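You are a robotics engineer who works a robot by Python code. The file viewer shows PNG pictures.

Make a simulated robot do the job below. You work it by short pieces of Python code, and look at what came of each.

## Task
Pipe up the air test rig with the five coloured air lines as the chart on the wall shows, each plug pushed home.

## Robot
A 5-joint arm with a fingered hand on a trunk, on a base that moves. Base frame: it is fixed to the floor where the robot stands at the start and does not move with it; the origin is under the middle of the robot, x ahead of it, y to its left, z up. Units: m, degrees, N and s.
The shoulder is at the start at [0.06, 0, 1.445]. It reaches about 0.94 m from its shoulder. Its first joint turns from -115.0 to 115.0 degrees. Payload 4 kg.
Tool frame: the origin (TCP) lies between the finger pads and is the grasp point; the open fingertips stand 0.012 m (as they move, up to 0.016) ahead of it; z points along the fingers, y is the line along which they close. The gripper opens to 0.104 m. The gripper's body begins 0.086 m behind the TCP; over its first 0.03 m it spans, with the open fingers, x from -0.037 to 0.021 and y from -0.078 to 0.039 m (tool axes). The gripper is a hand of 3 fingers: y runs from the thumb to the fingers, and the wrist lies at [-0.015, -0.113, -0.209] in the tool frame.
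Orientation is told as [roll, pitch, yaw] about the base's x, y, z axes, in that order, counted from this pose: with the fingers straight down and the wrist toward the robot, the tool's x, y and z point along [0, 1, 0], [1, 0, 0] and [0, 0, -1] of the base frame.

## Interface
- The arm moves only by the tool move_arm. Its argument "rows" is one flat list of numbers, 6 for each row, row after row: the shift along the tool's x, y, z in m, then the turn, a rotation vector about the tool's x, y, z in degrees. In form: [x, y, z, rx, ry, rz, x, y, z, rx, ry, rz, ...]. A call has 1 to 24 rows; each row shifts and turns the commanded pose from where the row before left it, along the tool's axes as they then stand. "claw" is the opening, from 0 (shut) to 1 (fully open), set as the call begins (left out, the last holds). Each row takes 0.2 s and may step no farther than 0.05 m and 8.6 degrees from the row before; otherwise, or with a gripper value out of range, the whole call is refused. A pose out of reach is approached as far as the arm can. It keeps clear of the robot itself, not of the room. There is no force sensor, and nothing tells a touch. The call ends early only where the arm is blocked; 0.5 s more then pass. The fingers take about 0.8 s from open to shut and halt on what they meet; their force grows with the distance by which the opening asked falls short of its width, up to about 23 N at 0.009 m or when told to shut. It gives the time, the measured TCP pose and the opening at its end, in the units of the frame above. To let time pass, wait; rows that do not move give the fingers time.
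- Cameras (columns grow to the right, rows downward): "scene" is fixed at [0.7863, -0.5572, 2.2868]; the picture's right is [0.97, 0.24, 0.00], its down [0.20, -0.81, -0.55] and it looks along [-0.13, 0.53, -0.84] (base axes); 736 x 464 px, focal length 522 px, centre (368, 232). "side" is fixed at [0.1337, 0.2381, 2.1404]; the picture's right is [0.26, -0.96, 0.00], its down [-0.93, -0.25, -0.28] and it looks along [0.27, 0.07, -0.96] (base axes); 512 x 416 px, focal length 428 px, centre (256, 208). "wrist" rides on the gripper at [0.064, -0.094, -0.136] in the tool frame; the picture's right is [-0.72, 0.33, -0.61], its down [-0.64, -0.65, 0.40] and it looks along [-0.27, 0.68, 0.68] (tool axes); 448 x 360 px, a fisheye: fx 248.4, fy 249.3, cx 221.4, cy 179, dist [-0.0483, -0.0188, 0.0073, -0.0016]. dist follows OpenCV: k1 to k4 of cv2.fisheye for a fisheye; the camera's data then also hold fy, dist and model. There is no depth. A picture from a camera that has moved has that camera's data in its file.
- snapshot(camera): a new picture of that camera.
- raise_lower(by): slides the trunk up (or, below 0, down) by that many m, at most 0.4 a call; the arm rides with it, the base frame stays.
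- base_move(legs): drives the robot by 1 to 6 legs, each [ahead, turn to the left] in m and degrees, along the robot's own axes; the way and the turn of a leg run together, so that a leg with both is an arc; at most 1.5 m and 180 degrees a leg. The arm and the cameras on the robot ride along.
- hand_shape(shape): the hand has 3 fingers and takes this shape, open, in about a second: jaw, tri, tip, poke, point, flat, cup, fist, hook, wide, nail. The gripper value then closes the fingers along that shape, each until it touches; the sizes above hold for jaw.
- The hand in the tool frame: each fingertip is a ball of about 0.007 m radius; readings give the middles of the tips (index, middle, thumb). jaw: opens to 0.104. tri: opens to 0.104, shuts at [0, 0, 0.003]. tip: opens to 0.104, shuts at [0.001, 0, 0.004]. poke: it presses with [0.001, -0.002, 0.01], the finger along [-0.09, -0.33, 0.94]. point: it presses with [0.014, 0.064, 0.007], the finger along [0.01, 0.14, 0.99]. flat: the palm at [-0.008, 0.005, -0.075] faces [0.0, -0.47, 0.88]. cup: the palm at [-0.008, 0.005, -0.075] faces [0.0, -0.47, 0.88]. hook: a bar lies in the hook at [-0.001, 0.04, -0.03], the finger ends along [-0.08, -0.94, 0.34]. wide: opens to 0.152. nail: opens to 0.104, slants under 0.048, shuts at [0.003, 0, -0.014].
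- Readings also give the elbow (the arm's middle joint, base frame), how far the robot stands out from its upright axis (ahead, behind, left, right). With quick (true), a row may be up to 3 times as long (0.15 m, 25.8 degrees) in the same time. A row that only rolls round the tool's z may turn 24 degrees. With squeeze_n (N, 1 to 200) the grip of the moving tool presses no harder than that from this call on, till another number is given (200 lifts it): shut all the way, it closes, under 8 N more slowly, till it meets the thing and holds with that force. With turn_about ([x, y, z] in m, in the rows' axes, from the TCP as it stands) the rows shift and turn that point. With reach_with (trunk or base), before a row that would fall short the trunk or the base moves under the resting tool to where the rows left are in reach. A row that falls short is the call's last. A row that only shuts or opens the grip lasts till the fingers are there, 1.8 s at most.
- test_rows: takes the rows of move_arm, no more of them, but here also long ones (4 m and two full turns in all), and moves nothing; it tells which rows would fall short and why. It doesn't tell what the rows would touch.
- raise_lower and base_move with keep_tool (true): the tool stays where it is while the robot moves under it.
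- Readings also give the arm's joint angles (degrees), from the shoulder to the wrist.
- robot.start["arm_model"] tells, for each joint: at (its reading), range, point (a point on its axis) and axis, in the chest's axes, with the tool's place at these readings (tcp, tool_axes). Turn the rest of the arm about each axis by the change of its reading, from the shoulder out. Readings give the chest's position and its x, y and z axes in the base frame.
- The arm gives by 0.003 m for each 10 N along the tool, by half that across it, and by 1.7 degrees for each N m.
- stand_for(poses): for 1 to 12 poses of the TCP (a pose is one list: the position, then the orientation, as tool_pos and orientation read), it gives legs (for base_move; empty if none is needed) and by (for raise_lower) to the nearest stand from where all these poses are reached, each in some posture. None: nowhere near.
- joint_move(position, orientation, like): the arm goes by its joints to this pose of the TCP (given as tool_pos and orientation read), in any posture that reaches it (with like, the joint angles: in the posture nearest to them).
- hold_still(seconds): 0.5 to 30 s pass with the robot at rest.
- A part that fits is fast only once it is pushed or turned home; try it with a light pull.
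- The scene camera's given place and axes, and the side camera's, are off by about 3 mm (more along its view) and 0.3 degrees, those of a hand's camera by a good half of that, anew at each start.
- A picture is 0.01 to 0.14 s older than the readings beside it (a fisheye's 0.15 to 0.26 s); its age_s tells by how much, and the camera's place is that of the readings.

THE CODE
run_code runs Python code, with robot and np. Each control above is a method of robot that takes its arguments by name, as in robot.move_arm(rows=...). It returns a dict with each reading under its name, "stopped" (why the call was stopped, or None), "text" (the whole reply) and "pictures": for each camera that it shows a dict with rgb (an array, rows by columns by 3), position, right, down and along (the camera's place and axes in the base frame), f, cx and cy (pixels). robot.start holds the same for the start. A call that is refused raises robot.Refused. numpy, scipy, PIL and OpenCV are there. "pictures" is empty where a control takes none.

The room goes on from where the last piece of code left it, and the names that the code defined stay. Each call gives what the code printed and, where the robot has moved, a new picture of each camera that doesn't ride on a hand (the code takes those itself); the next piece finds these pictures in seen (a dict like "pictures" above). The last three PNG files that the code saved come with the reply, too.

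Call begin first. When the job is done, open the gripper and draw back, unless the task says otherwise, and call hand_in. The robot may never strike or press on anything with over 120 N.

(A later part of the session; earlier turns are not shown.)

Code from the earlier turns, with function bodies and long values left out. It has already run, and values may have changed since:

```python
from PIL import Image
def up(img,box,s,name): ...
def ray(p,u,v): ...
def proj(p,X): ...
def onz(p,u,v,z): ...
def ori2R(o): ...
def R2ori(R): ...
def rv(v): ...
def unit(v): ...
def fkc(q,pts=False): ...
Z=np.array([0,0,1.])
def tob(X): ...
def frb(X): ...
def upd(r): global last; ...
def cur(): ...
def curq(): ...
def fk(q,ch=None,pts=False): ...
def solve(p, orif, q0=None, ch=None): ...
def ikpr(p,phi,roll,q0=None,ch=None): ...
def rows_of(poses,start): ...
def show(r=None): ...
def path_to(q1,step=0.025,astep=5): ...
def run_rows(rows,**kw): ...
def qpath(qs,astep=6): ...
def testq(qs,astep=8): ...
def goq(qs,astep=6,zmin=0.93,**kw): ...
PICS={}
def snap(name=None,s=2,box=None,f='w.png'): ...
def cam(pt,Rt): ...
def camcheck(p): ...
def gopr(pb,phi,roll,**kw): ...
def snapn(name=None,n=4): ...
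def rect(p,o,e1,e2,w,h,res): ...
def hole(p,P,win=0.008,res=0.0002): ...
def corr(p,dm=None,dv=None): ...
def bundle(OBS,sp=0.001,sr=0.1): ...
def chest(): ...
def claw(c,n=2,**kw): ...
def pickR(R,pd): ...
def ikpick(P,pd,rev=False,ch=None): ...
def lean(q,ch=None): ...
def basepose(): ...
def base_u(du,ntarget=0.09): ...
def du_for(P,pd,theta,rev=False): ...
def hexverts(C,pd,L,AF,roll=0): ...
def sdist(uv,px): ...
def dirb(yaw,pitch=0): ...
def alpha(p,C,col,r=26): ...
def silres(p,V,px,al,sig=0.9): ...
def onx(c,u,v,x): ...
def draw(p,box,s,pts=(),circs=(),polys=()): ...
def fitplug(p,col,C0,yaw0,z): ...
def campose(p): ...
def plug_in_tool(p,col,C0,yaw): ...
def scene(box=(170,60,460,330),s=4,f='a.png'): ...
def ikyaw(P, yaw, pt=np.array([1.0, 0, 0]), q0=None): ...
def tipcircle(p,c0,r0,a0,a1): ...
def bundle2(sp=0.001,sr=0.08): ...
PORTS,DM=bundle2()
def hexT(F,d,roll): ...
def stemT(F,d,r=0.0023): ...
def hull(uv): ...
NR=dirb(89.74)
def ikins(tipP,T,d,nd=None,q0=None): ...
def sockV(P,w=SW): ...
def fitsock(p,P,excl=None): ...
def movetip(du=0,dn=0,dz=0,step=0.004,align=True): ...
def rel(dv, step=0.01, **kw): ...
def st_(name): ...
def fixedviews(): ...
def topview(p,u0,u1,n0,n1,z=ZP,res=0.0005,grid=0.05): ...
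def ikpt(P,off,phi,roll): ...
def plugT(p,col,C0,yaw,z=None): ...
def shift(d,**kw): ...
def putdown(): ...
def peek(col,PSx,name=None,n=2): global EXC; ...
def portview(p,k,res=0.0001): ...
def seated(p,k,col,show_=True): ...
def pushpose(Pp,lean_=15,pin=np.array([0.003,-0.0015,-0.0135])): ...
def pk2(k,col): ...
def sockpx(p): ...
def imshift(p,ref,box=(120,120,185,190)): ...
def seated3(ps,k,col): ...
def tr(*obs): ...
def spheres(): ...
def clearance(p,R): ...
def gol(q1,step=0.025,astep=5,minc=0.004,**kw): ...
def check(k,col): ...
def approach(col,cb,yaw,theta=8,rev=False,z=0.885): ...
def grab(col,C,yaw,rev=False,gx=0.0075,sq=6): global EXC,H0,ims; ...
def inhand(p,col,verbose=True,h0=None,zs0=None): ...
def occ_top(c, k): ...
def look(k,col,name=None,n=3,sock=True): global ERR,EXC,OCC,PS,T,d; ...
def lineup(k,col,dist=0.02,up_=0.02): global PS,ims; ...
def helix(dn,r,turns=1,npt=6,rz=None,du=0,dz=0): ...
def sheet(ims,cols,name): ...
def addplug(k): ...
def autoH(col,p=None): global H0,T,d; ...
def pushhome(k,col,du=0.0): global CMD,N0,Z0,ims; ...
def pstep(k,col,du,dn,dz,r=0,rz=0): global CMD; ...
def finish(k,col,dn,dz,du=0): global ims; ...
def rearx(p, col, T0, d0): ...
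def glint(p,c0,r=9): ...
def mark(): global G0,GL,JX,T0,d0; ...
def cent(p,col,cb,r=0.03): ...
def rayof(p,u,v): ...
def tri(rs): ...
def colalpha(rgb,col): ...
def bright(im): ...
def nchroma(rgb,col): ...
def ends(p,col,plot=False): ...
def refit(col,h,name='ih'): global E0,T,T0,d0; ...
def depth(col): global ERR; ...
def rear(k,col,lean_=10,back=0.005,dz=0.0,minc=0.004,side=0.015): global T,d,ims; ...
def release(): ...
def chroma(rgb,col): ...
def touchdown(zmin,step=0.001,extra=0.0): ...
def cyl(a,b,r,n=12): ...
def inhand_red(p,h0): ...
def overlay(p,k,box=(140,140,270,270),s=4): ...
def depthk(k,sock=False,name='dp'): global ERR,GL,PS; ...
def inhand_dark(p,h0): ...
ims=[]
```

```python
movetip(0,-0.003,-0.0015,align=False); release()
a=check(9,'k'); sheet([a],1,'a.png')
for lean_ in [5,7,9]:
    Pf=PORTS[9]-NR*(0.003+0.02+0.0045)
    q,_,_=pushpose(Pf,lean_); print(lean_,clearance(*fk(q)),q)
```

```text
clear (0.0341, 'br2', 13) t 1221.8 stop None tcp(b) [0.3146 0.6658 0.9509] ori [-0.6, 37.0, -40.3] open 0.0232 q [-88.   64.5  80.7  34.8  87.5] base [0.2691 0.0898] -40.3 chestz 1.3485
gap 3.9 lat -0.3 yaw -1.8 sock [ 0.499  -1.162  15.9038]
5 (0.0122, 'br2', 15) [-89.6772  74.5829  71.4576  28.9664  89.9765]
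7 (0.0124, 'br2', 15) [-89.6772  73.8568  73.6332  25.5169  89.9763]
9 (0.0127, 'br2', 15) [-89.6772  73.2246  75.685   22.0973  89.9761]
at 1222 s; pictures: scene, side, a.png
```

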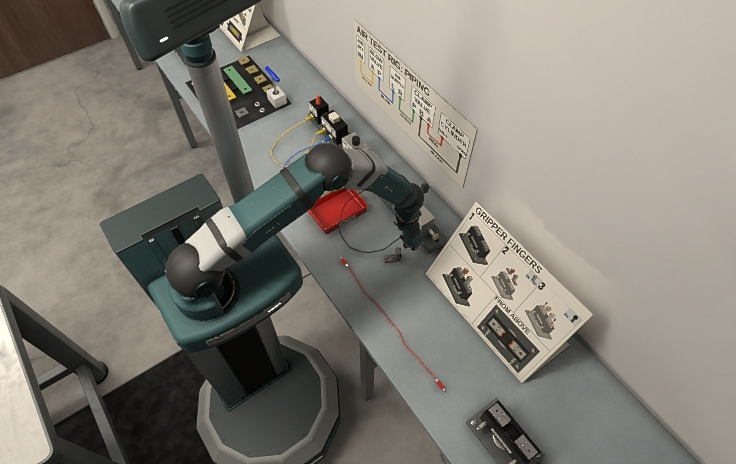

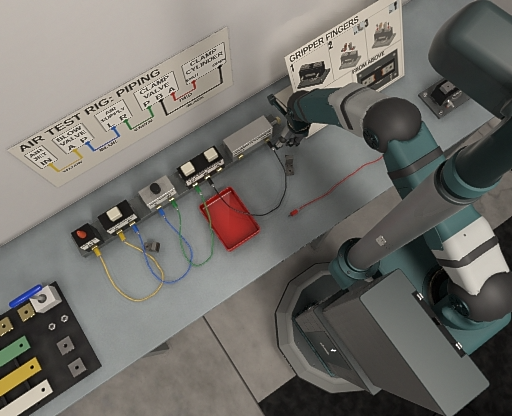

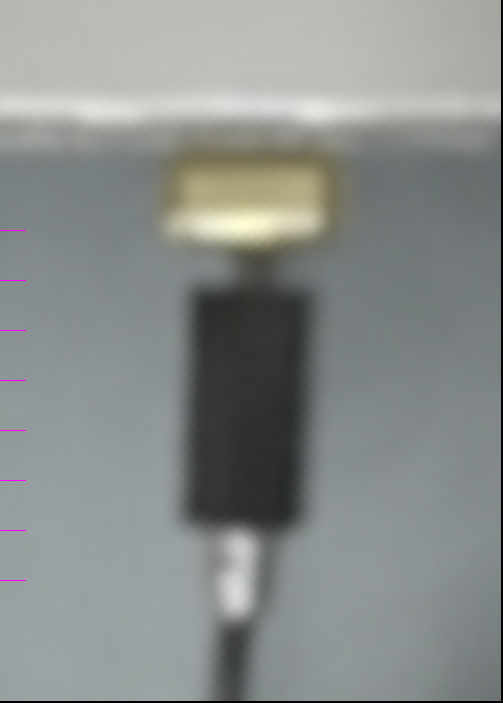

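```python
rear(9,'k',lean_=8,back=0.0045,dz=0.0005,minc=0.003,side=0.012)
sheet(ims,3,'a.png')
```

```text
clear (0.0174, 'br2', 15) t 1223.4 stop None tcp(b) [0.3109 0.6823 0.9218] ori [9.7, 36.5, -35.1] open 0.0232 q [-88.4  67.1  82.7  22.   89. ] base [0.2691 0.0898] -40.3 chestz 1.3485
gap 4.2 lat -0.5 yaw -1.9 sock [-1.1558 -0.6    16.5222]
clear (0.0119, 'br2', 15) t 1224.6 stop None tcp(b) [0.3084 0.6907 0.9141] ori [9.6, 36.5, -35.3] open 0.0232 q [-88.7  69.2  79.6  23.1  89.2] base [0.2691 0.0898] -40.3 chestz 1.3485
clear (0.0055, 'br2', 15) t 1225.8 stop None tcp(b) [0.2957 0.6919 0.8923] ori [9.4, 36.6, -34.9] open 0.0232 q [-90.1  72.8  76.5  22.8  90.1] base [0.2691 0.0898] -40.3 chestz 1.3485
gap 4.5 lat -0.8 yaw 0.3 sock [ 1.0861  0.2232 15.8851]
   ft [  3.3  19.7 -14.1   2.9 -20.5 -14.7] 0.0232 tcp [296.6336 694.2315 891.515 ] None
pin err [ 0.0026 -0.0002  0.0011]
gap 4.6 lat 0.0 yaw -2.8 sock [-0.7994 -0.3237 16.283 ]
   ft [  3.3  19.7 -14.1   2.9 -20.5 -14.7] 0.0232 tcp [297.3685 693.9186 892.4347] None
at 1227 s; pictures: scene, side, a.png
```

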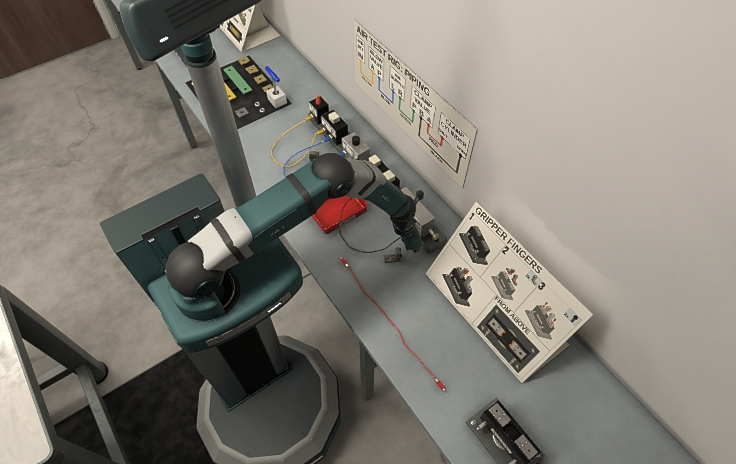

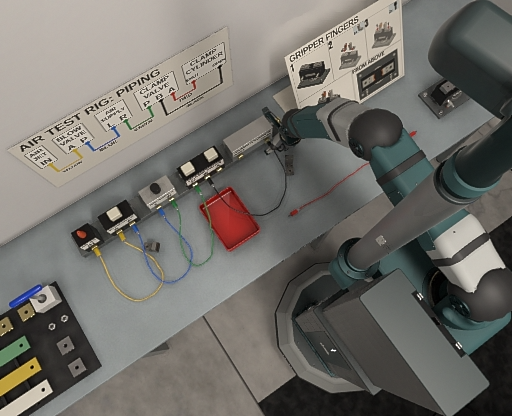

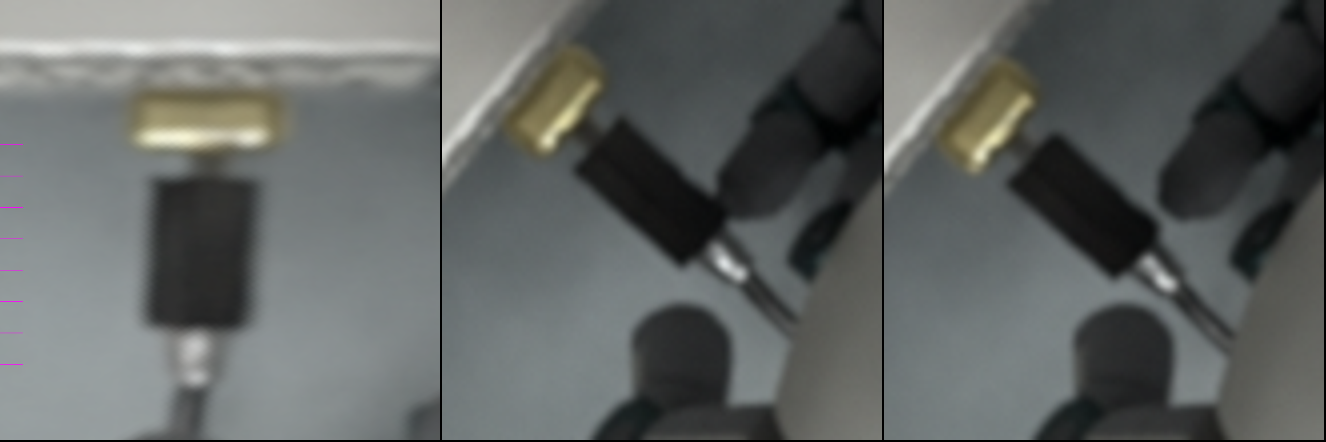

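```python
g=pushhome(9,'k',du=0.0005); sheet(ims,4,'a.png')
```

```text
gap 5.2 lat -0.4 yaw 0.0 sock [ 0.3023 -0.4723 16.6403]
   ft [  3.2   7.9 -14.5   2.6 -11.7 -15.7] 0.0048 tcp [298.3778 693.2581 892.8351] None
gap 5.3 lat 0.1 yaw 1.6 sock [-0.2849 -1.6529 16.428 ]
   ft [  4.2   6.7 -13.7   3.  -10.9 -16.1] 0.0037 tcp [298.3952 691.9998 892.4877] None
   cmd [0.5 2.  0.7] defl n 2.7 z 0.2
gap 5.2 lat 0.5 yaw 2.5 sock [-0.5171 -1.6131 16.4917]
   ft [  4.2   6.7 -13.7   2.2 -12.2 -15.3] 0.0037 tcp [299.028  692.5458 894.3457] None
   cmd [0.5 4.  1.4] defl n 3.8 z 0.1
gap 5.4 lat 0.1 yaw 4.7 sock [-0.031  -1.6818 16.5404]
   ft [  4.2   6.7 -13.7   2.2 -12.2 -15.3] 0.0037 tcp [299.9883 693.1394 895.1536] None
   cmd [0.5 6.  2.1] defl n 5.5 z 0.0
gap 5.1 lat 0.1 yaw 2.8 sock [ 1.0774 -0.8153 16.5118]
   ft [  4.6   8.  -13.3   2.2 -12.2 -15.3] 0.0031 tcp [300.9892 694.0386 895.2797] None
   cmd [0.5 6.  4.1] defl n 5.2 z 1.4
gap 2.3 lat 0.6 yaw 2.5 sock [-0.8531 -0.675  16.4345]
   ft [  4.5   6.9 -13.9   2.  -10.1 -15.8] 0.0034 tcp [298.7642 696.4713 894.0772] None
   cmd [0.5 7.  1.1] defl n 2.9 z -0.7
gap 2.4 lat 0.6 yaw 1.2 sock [-1.0726 -0.0397 16.3351]
   ft [  4.5   8.3 -12.6   2.  -10.1 -15.8] 0.003 tcp [298.4258 697.1606 893.5257] None
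   cmd [0.5 8.  4.1] defl n 4.2 z 2.2
at 1235 s; pictures: scene, side, a.png
```

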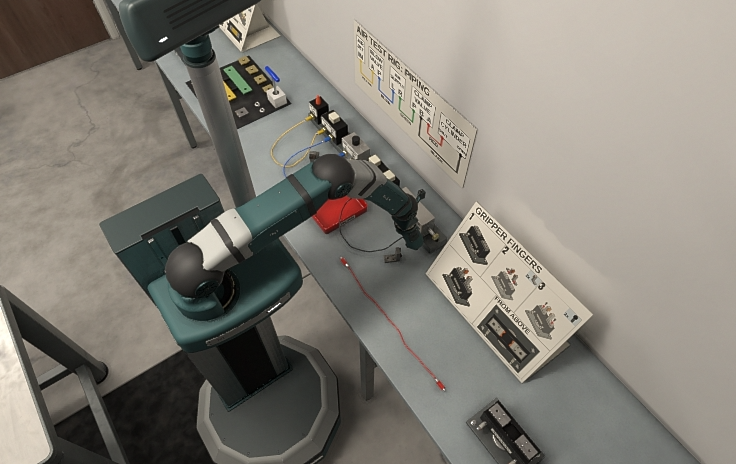

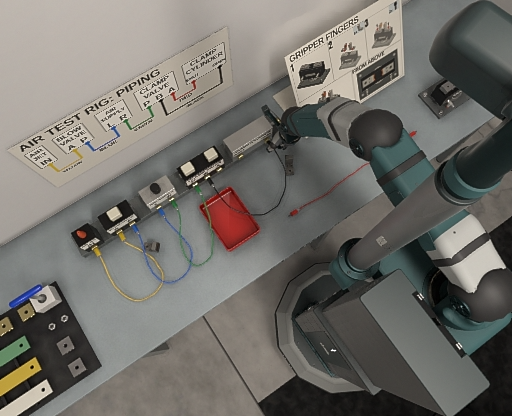

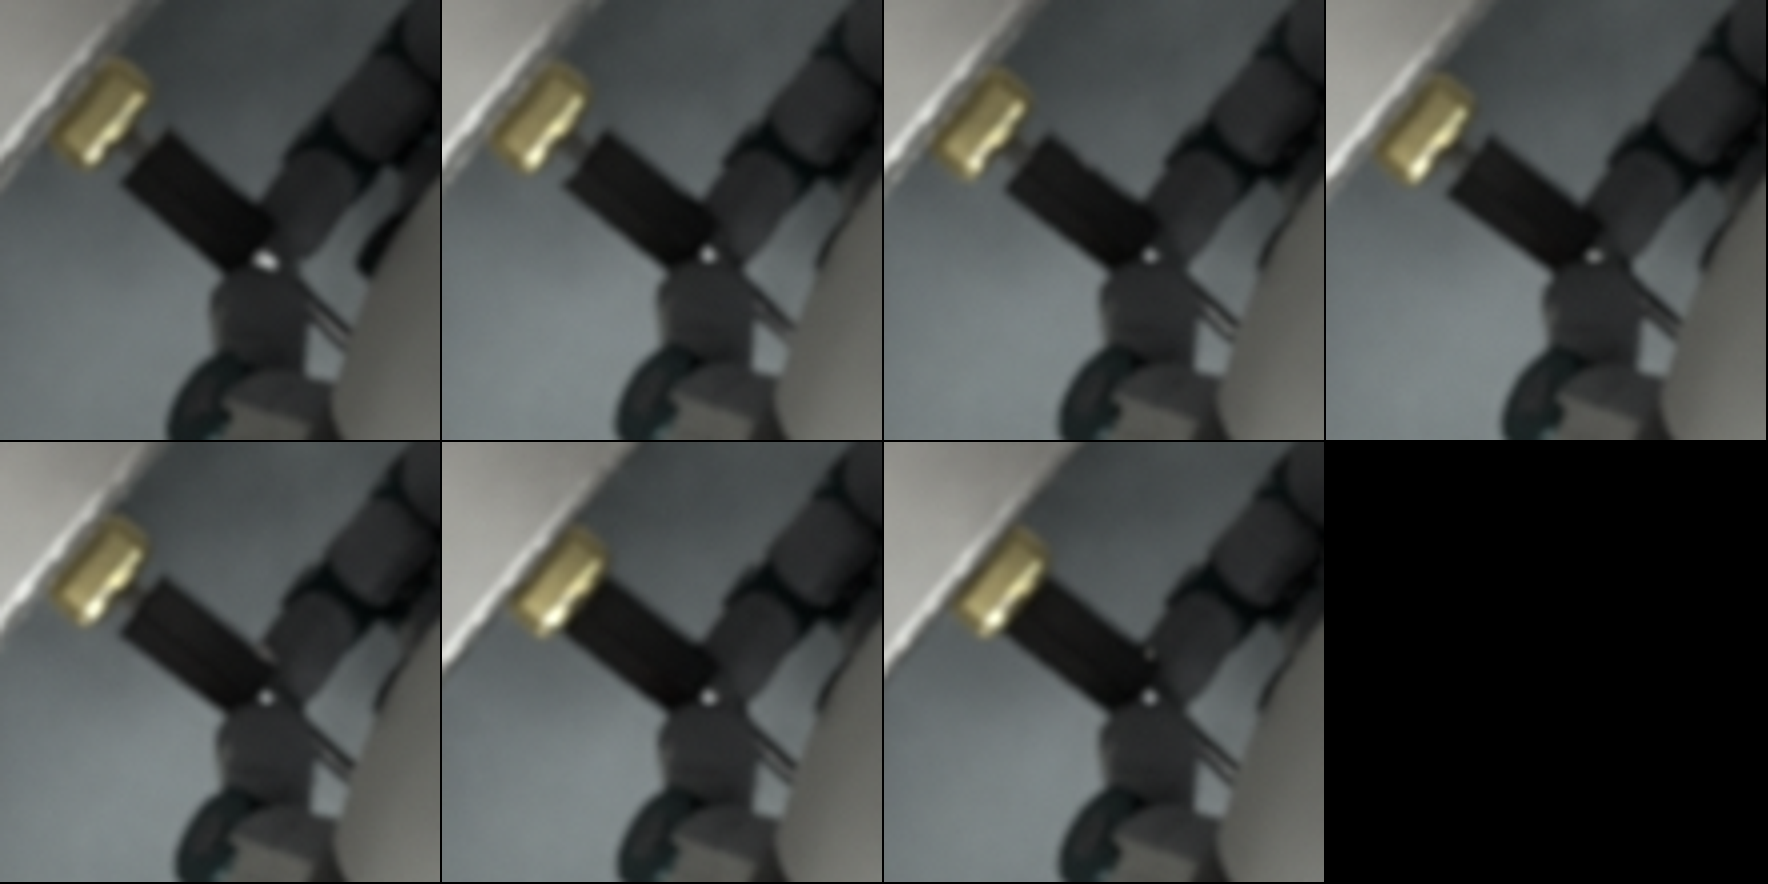

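```python
ims=[]; pstep(9,'k',0,0.0015,-0.0025,r=0.001,rz=0.0015)
dfl=CMD[1]-(0.5*(campose(PICS['pp'])[0]+cur()[0])@NR-N0); print(dfl)
finish(9,'k',float(np.clip(dfl+0.0005,0.004,0.007)),0.001,du=-0.0005)
```

```text
gap 2.4 lat -0.1 yaw 4.6 sock [ 0.3417 -0.0914 16.5728]
   ft [  4.    6.8 -14.    2.2 -11.  -16.4] 0.003 tcp [300.4646 697.6142 892.8619] None
   cmd [0.5 9.5 1.6] defl n 5.2 z 0.8
0.005163604951542269
gap 2.2 lat 0.4 yaw 1.4 sock [-0.6899 -1.0222 16.409 ]
   ft [  4.    6.8 -14.    3.6  -9.8 -16.1] 0.0032 tcp [298.3976 695.6769 893.7829] None
gap 2.1 lat 0.2 yaw 1.1 sock [-0.3848 -0.7305 16.4518]
   ft [  4.    6.8 -14.    4.3 -10.9 -15.5] 0.0029 tcp [298.4418 694.7928 893.1894] None
clear (0.0275, 'br2', 13) t 1245.4 stop None tcp(b) [0.312  0.6664 0.9491] ori [-0.1, 37.1, -40.7] open 0.0232 q [-88.1  64.4  81.1  34.2  88.3] base [0.2691 0.0898] -40.3 chestz 1.3476
gap 0.9 lat 0.1 yaw 0.7 sock [ 0.231   0.579  16.3712]
at 1246 s; pictures: scene, side, a.png
```

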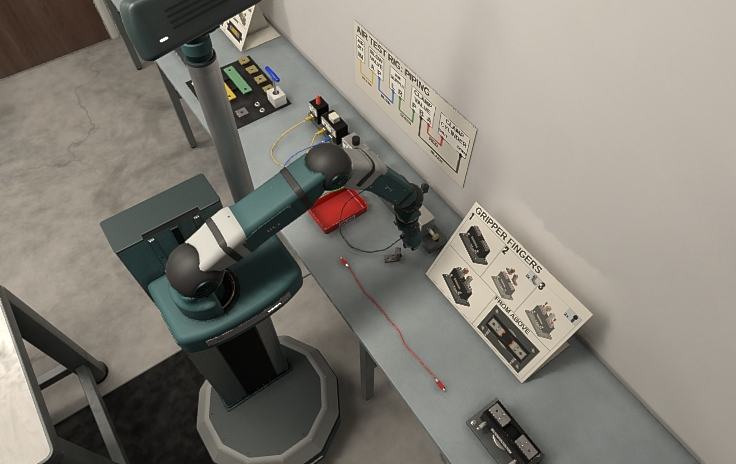

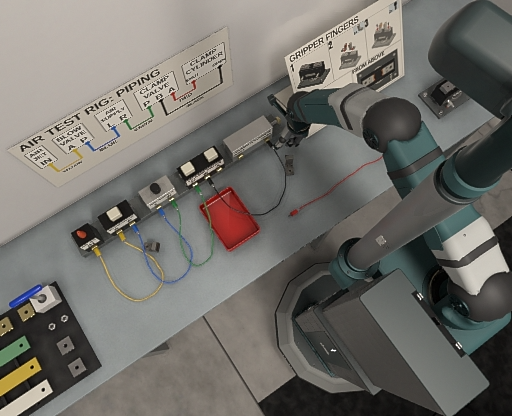

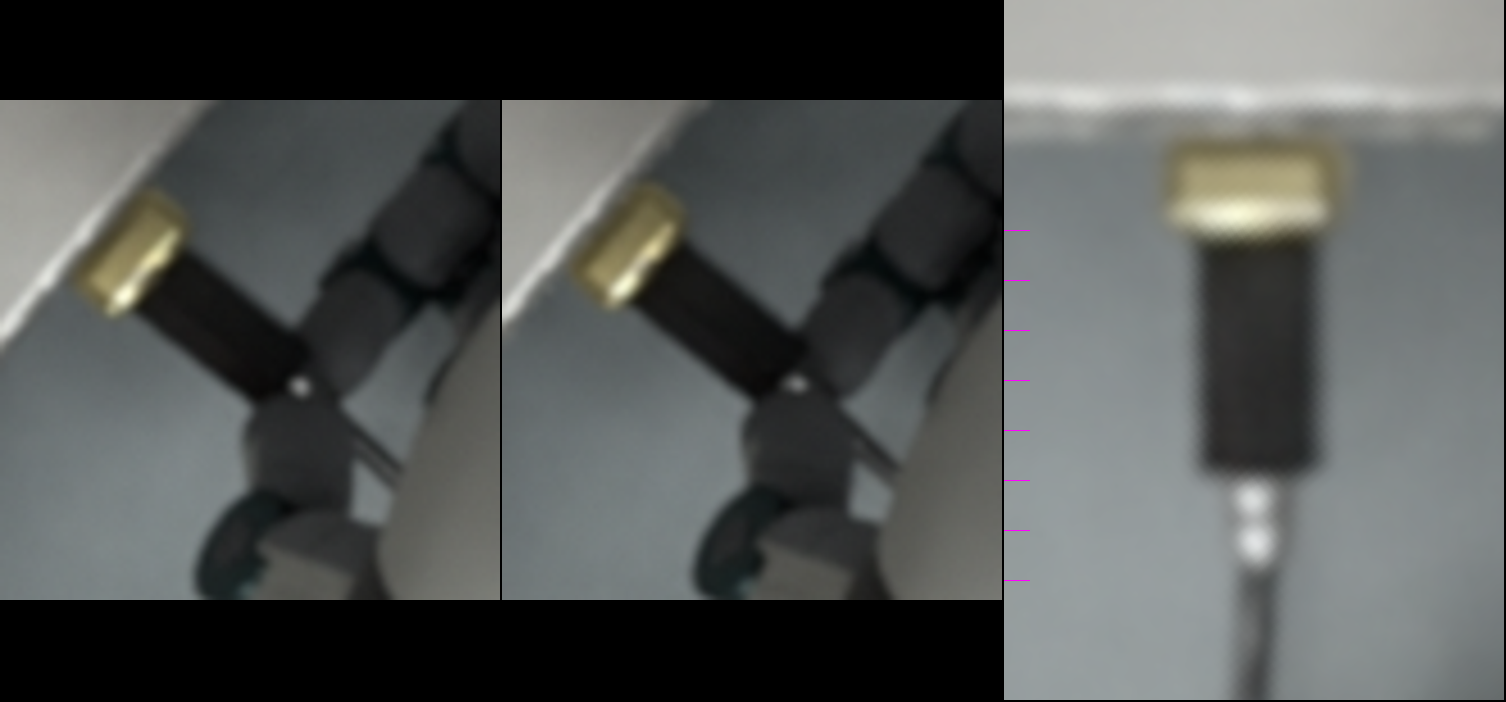

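```python
q,e=ikyaw(frb([0.30,0.60,1.02]),90); gol(q)
sc,sd=fixedviews()
a=topview(sc,-0.05,0.85,0.35,0.80,res=0.0008); b=topview(sd,-0.05,0.85,0.35,0.80,res=0.0008)
sheet([a,b],1,'a.png')
```

```text
clear (0.0497, 'br2', 13) t 1247.2 stop None tcp(b) [0.3017 0.5999 1.023 ] ori [-0.6, 37.0, -40.6] open 0.0232 q [-89.2  47.8 101.8  30.5  89.1] base [0.2691 0.0898] -40.3 chestz 1.3476
at 1247 s; pictures: scene, side, a.png
```

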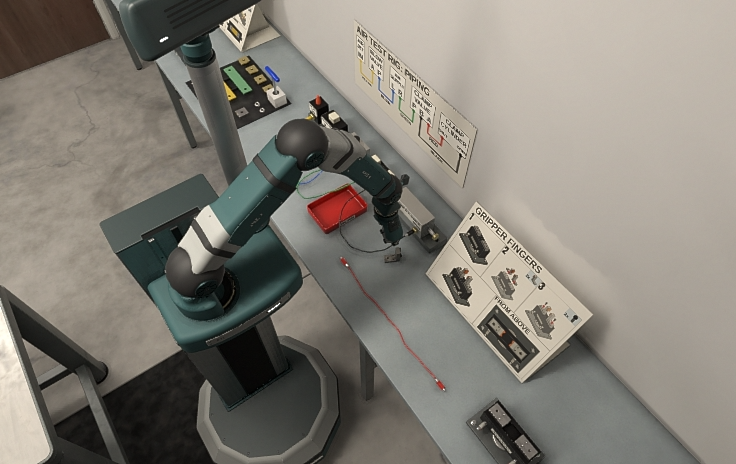

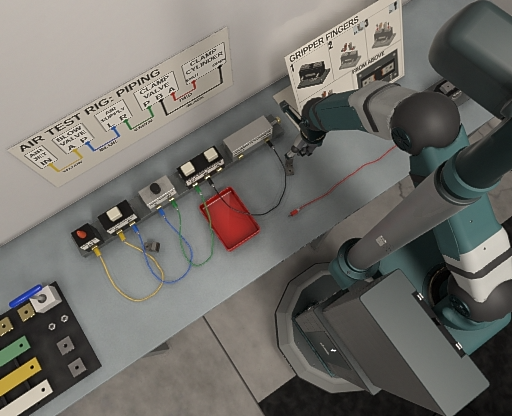

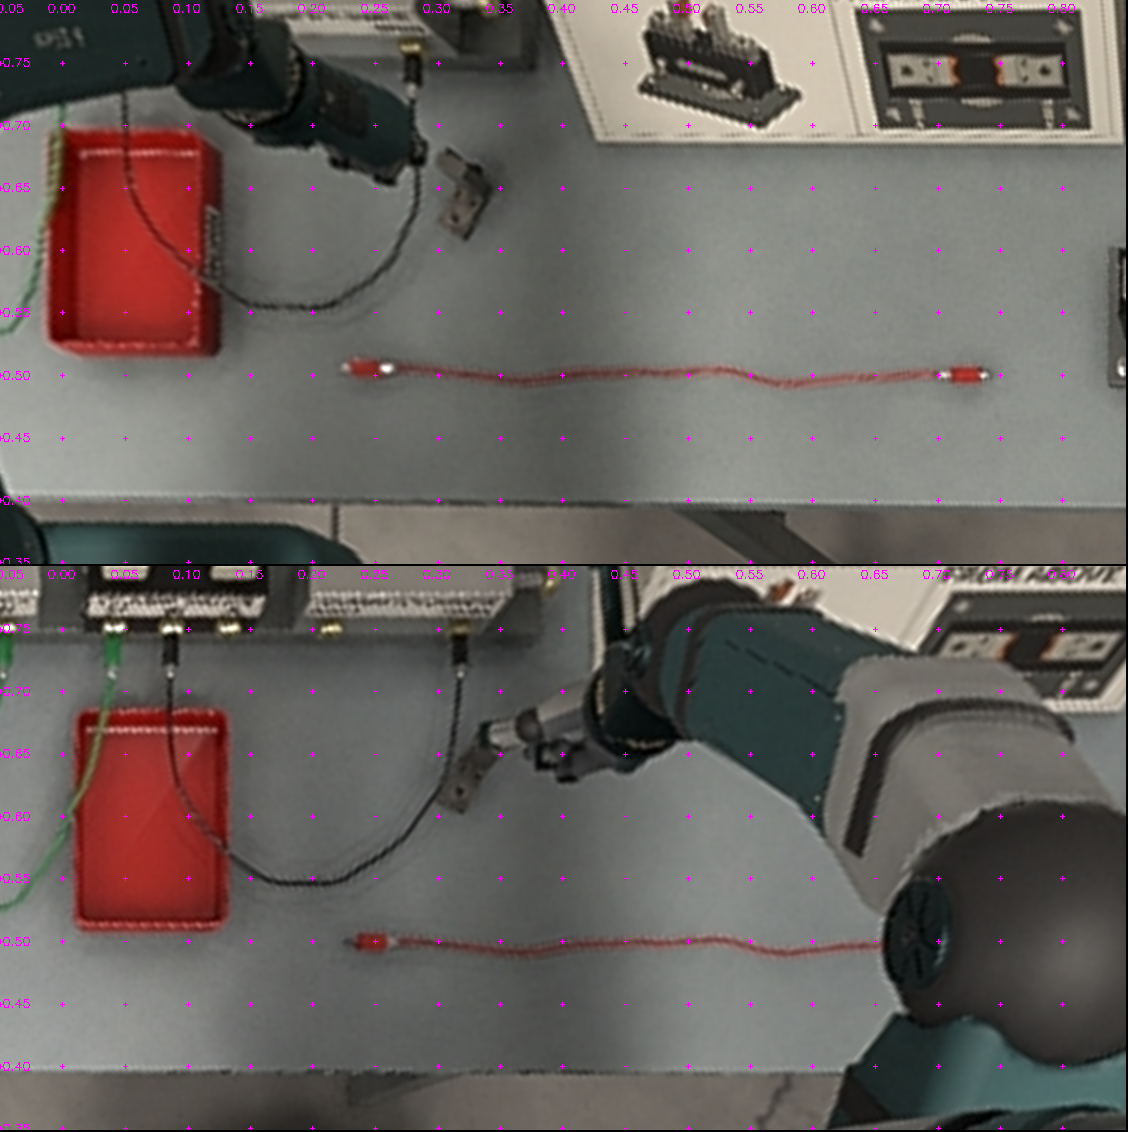

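```python
claw(0.25)
gol(ikyaw(frb([0.27,0.50,1.0]),170)[0])
C,yaw=approach('r',[0.247,0.502],180,theta=8,rev=False); print(tob(C),yaw)
```

```text
clear (0.1028, 'br2', 14) t 1251.3 stop None tcp(b) [0.2719 0.502  1.0023] ori [-0.2, 37.7, 39.6] open 0.0248 q [-94.9  46.4 111.4  22.6  14.7] base [0.2691 0.0898] -40.3 chestz 1.3476
du 0.01433470361255832
t 1252.4 stop None tcp(b) [0.2867 0.5026 1.0016] ori [0.0, 37.3, 39.7] open 0.0248 q [-94.9  46.4 111.5  22.1  14.9] base [0.281  0.0903] -40.3 chestz 1.3469
[-99.0086  53.2692 132.5697 -43.3773  11.3588] 1.8942492811682352e-10 6.8925056734456955
clear (0.1117, 'br2', 14) t 1254.9 stop None tcp(b) [0.2583 0.5007 0.9543] ori [6.9, 0.4, 49.5] open 0.0248 q [-99.   53.5 132.5 -43.6  11.4] base [0.281  0.0903] -40.3 chestz 1.348
clear (0.0788, 'br2f', 13) t 1256.0 stop None tcp(b) [0.258  0.5041 0.8865] ori [6.9, 0.4, 49.5] open 0.0248 q [-98.9  66.2 124.2 -48.   11.3] base [0.281  0.0903] -40.3 chestz 1.348
plug(b) [0.2476 0.4997 0.8565] yaw 179.4 cost 5.4 in tool [ 0.0065 -0.0034  0.0307] [0.9929 0.0109 0.1189]
[0.2476 0.4997 0.8565] 179.36149913765286
at 1256 s; pictures: scene, side, w.png, a.png
```

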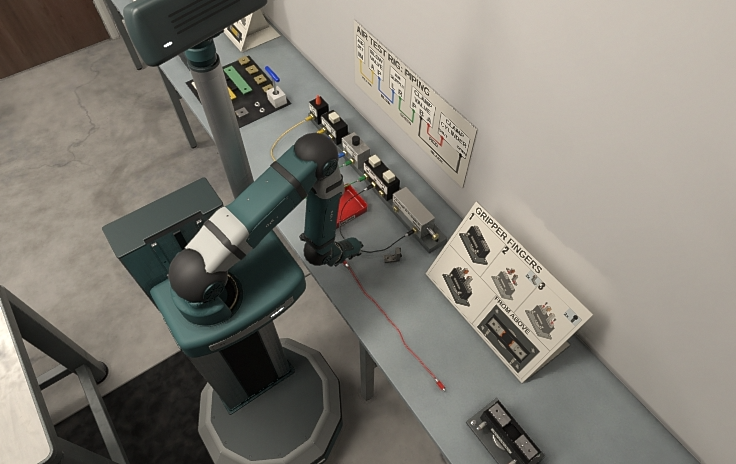

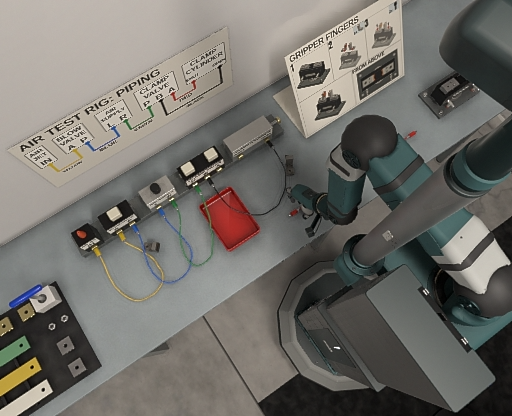

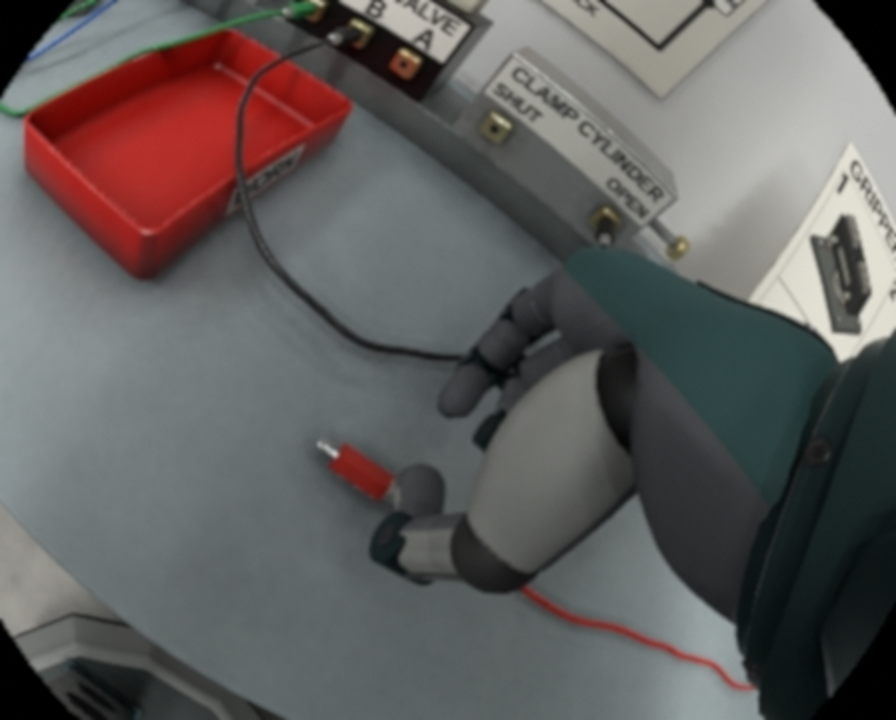

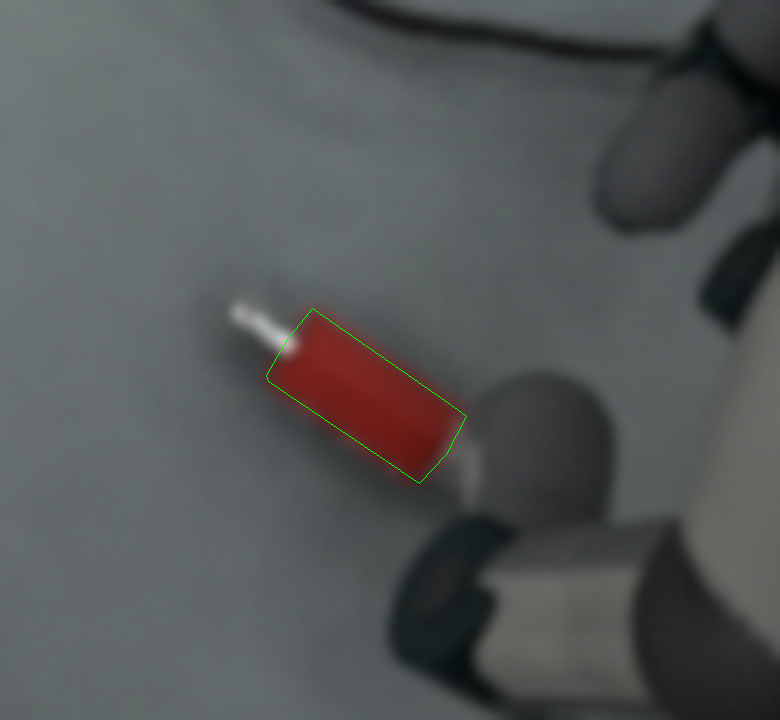

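```python
grab('r',C,yaw,False)
H=autoH('r'); H0=H
T,d,im=inhand(snapn('ih'),'r'); Image.fromarray(im).save('b.png')
```

```text
lean 7.811478312926502 q [-99.5377  72.9395 119.736  -50.3677  12.8431] 1.942890293094024e-14
clear (0.0711, 'br2f', 14) t 1257.4 stop None tcp(b) [0.2534 0.4995 0.8652] ori [7.7, 0.7, 49.1] open 0.0248 q [-99.5  70.1 122.  -49.5  12.6] base [0.281  0.0903] -40.3 chestz 1.348
clear (0.064, 'br2f', 14) t 1258.4 stop None tcp(b) [0.253  0.5015 0.8509] ori [7.9, 0.3, 48.8] open 0.0248 q [-99.5  72.9 119.7 -50.4  12.9] base [0.281  0.0903] -40.3 chestz 1.348
plug(b) [0.2486 0.5    0.8565] yaw 181.9 cost 14.6 in tool [ 0.0061 -0.0009 -0.0054] [ 0.9896 -0.0456  0.1368]
corr [0.0004 0.0001 0.    ]
0.8474 False; 0.8462 False; 0.846 False; 0.8454 False; 0.8421 False; 0.8421 True; [[0.0023, 0.0205, -0.0144], [-0.0088, -0.0038, -0.0468], [0.0029, -0.0201, -0.0145]]
gr2 0.0098 [[0.0039, 0.0099, -0.014], [-0.0083, -0.0029, -0.051], [0.0033, -0.0131, -0.0159]] 0.8417
gr3 0.0079 [[0.0027, 0.01, -0.0123], [-0.0076, -0.0023, -0.0593], [0.0022, -0.0141, -0.0147]] 0.8583
gr4 0.008 [[0.0034, 0.0108, -0.0139], [-0.0076, -0.0023, -0.0593], [0.0022, -0.0141, -0.0147]] 0.8872
nn [0.0481 0.9983 0.0321] auto H0 0.087
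inhand x [ 0.0197 -0.0016 -0.0146 -0.0489  0.1473 26.0705] tip [ 0.0301 -0.003  -0.0106] h 0.087 cost 8.0
at 1268 s; pictures: scene, side, a.png, b.png
```

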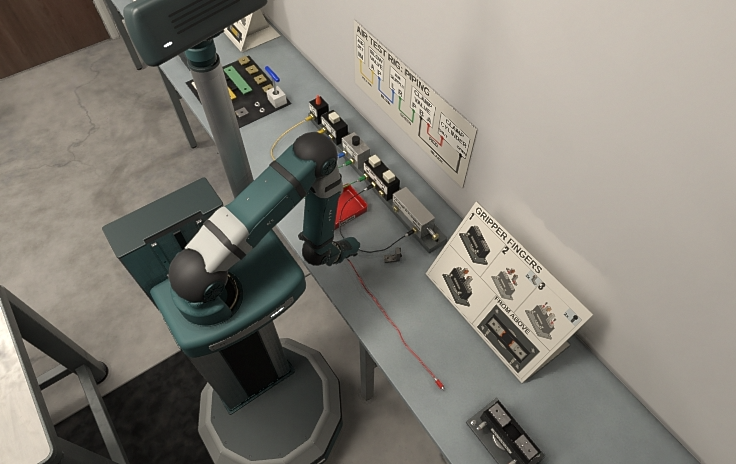

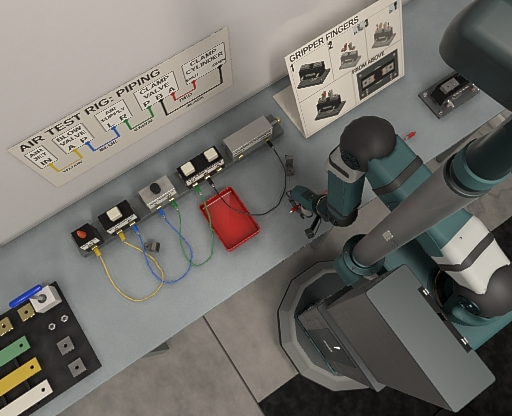

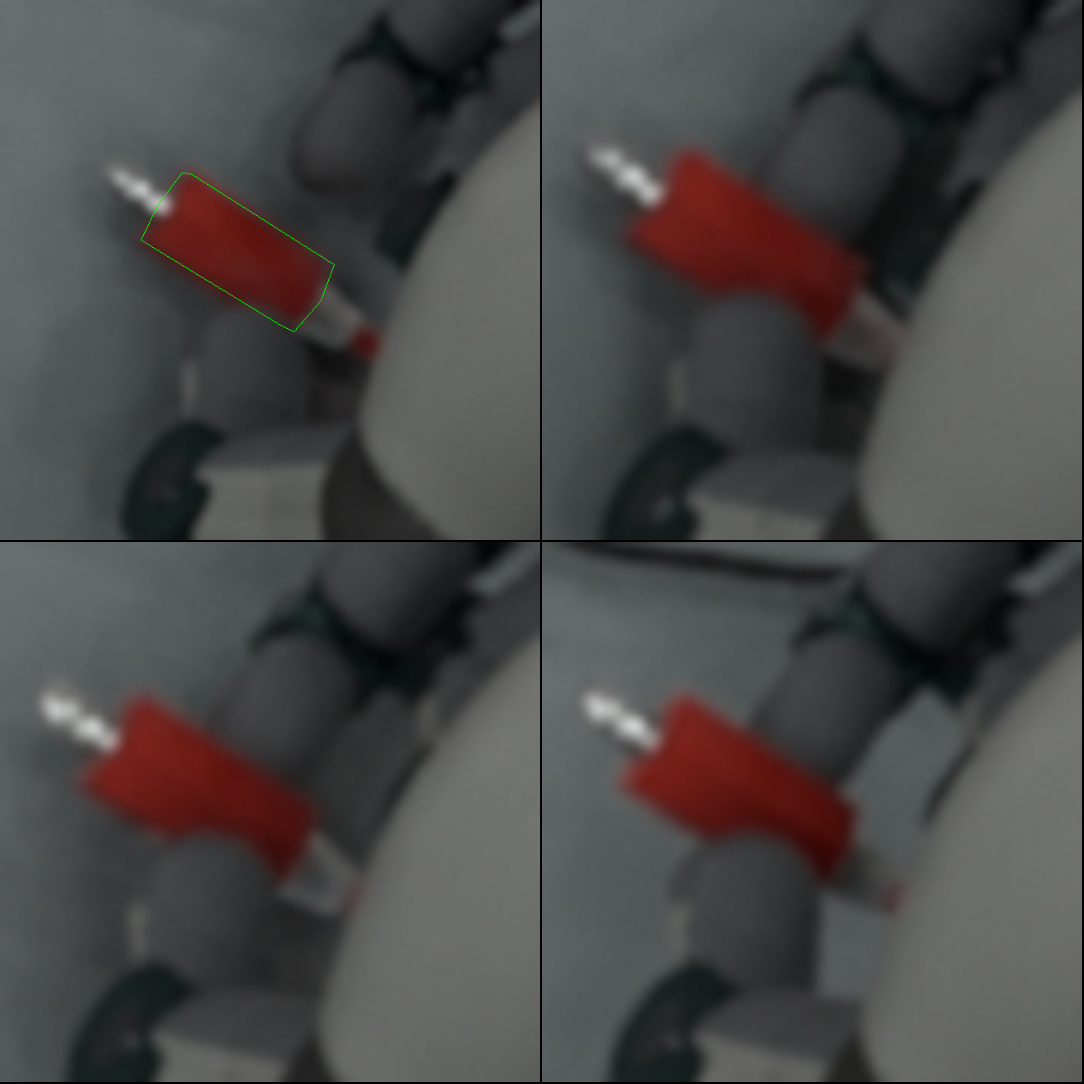

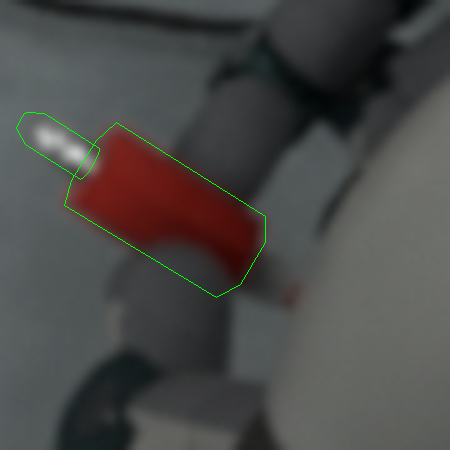

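```python
gol(ikyaw(frb([0.24,0.51,0.925]),170)[0],step=0.015)
upd(robot.base_move(legs=[[-0.09,0]],keep_tool=True)); show()
gol(ikyaw(frb([0.20,0.56,0.93]),150)[0],step=0.015)
upd(robot.base_move(legs=[[-0.095,0]],keep_tool=True)); show()
sc,sd=fixedviews()
a=topview(sc,-0.05,0.85,0.35,0.80,res=0.0008); b=topview(sd,-0.05,0.85,0.35,0.80,res=0.0008)
sheet([a,b],1,'a.png'); p=snapn('ih'); up(p['rgb'],(0,0,448,360),2,'w.png')
```

```text
clear (0.0827, 'br2f', 15) t 1270.2 stop None tcp(b) [0.2386 0.5109 0.9245] ori [-0.1, 37.3, 39.6] open 0.008 q [-100.8   59.3  103.    17.7   20.7] base [0.281  0.0903] -40.3 chestz 1.348
t 1272.6 stop None tcp(b) [0.2384 0.5108 0.9245] ori [-0.2, 37.3, 39.6] open 0.008 q [-89.3  58.8 104.7  16.6   9.3] base [0.1955 0.0917] -40.4 chestz 1.3477
clear (0.0813, 'tray', 0) t 1274.3 stop None tcp(b) [0.1985 0.5593 0.9289] ori [-0.3, 37.3, 19.7] open 0.008 q [-92.9  61.   96.2  22.8  32.6] base [0.1956 0.0917] -40.4 chestz 1.3477
t 1277.0 stop None tcp(b) [0.1998 0.5607 0.9289] ori [-0.3, 37.3, 19.7] open 0.008 q [-81.7  61.3  95.2  23.5  21.4] base [0.1005 0.093 ] -40.6 chestz 1.3479
at 1277 s; pictures: scene, side, a.png, w.png
```

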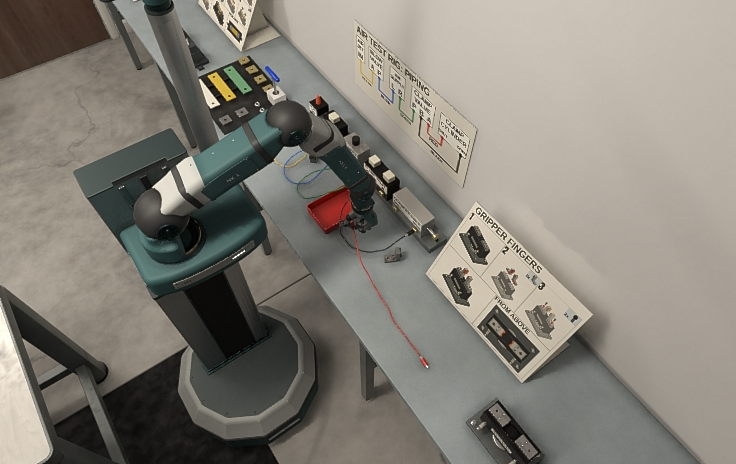

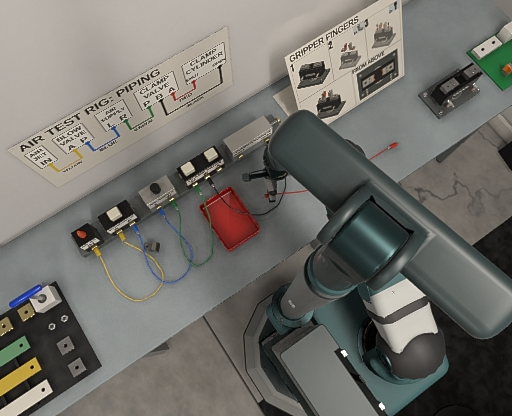

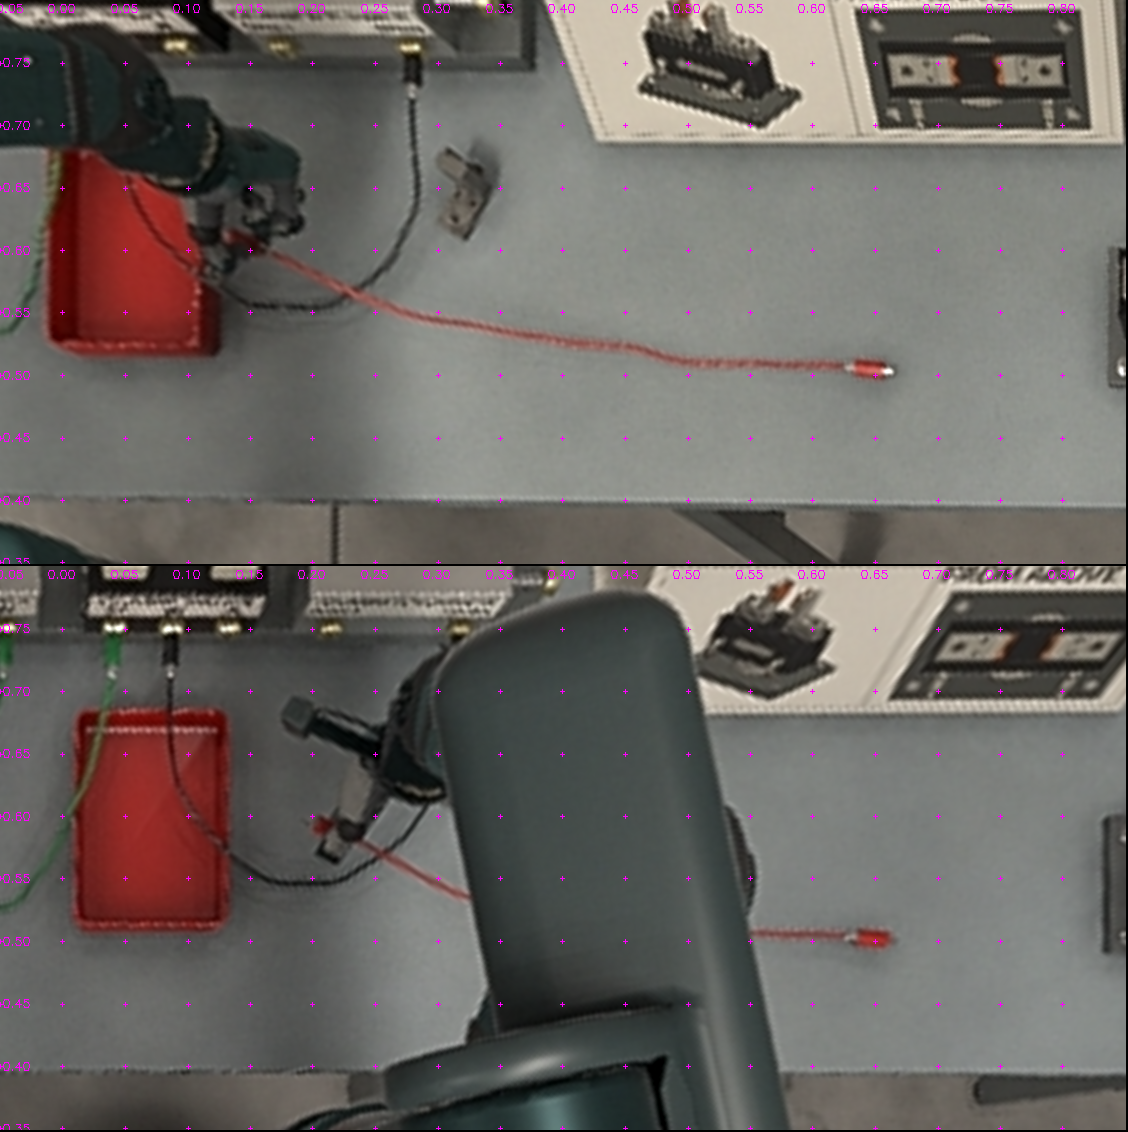

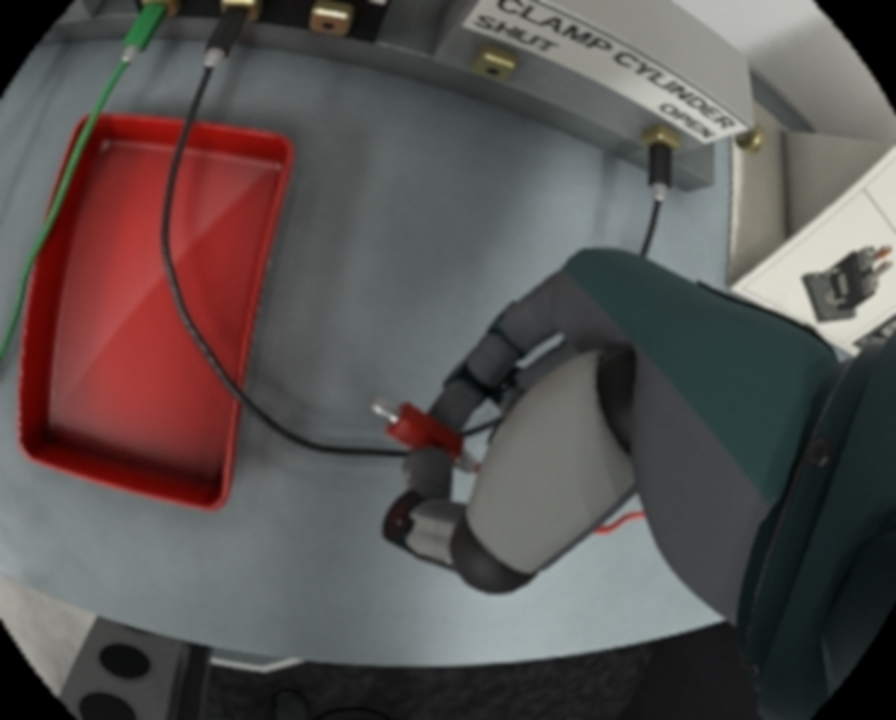

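```python
gol(ikyaw(frb([0.17,0.63,0.93]),120)[0],step=0.015)
gol(ikyaw(frb([0.150,0.675,0.925]),95)[0],step=0.012); upd(robot.hold_still(seconds=0.5))
H=autoH('r'); H0=H
T,d,im=inhand(snapn('ih'),'r'); Image.fromarray(im).save('b.png')
sc,sd=fixedviews(); print(cent(sc,'r',[0.56,0.52],0.06))
a=topview(sc,-0.05,0.85,0.35,0.80,res=0.0008)
sheet([a],1,'a.png'); up(PICS['ih']['rgb'],(0,0,448,360),2,'w.png')
for dist in (0.025,0.012,0.005,0,-0.006):
    for up_ in (0.0,0.01):
        q=ikins(PORTS[7]-NR*dist+Z*up_,T,d); print(dist,up_,clearance(*fk(q)),q.round(1))
```

```text
clear (0.0551, 'cyl', 3) t 1279.1 stop None tcp(b) [0.1702 0.6302 0.9302] ori [-0.4, 37.2, -10.4] open 0.008 q [-84.9  65.7  83.1  31.3  54.5] base [0.1006 0.0931] -40.6 chestz 1.3479
clear (0.0347, 'cyl', 3) t 1281.4 stop None tcp(b) [0.1508 0.6729 0.9252] ori [-0.3, 36.9, -35.5] open 0.008 q [-87.3  69.4  75.4  35.1  82.1] base [0.1006 0.0931] -40.6 chestz 1.3479
nn [0.0616 0.9977 0.0287] auto H0 0.094
inhand x [ 0.0197 -0.002  -0.0139 -0.064   0.1679 25.8449] tip [ 0.03   -0.0037 -0.0093] h 0.094 cost 10.9
[0.5527 0.5179]
0.025 0.0 (0.0052, 'tray', 0) [-90.8  71.5  79.6  23.6  99.6]
0.025 0.01 (0.0146, 'tray', 0) [-90.8  70.   80.6  24.   99.6]
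0.012 0.0 (0.0097, 'tray', 0) [-90.8  72.9  75.9  25.8  99.6]
0.012 0.01 (0.0174, 'tray', 0) [-90.8  71.4  77.   26.2  99.6]
0.005 0.0 (0.0127, 'p6', 16) [-90.8  73.7  73.8  27.1  99.5]
0.005 0.01 (0.0209, 'p6', 16) [-90.8  72.2  75.   27.4  99.5]
0 0.0 (0.0127, 'p6', 16) [-90.8  74.3  72.3  28.   99.5]
0 0.01 (0.0201, 's7', 0) [-90.8  72.8  73.5  28.3  99.5]
-0.006 0.0 (0.0127, 'p6', 16) [-90.8  75.1  70.5  29.1  99.5]
-0.006 0.01 (0.0142, 's7', 0) [-90.8  73.6  71.6  29.4  99.5]
at 1282 s; pictures: scene, side, b.png, a.png, w.png
```

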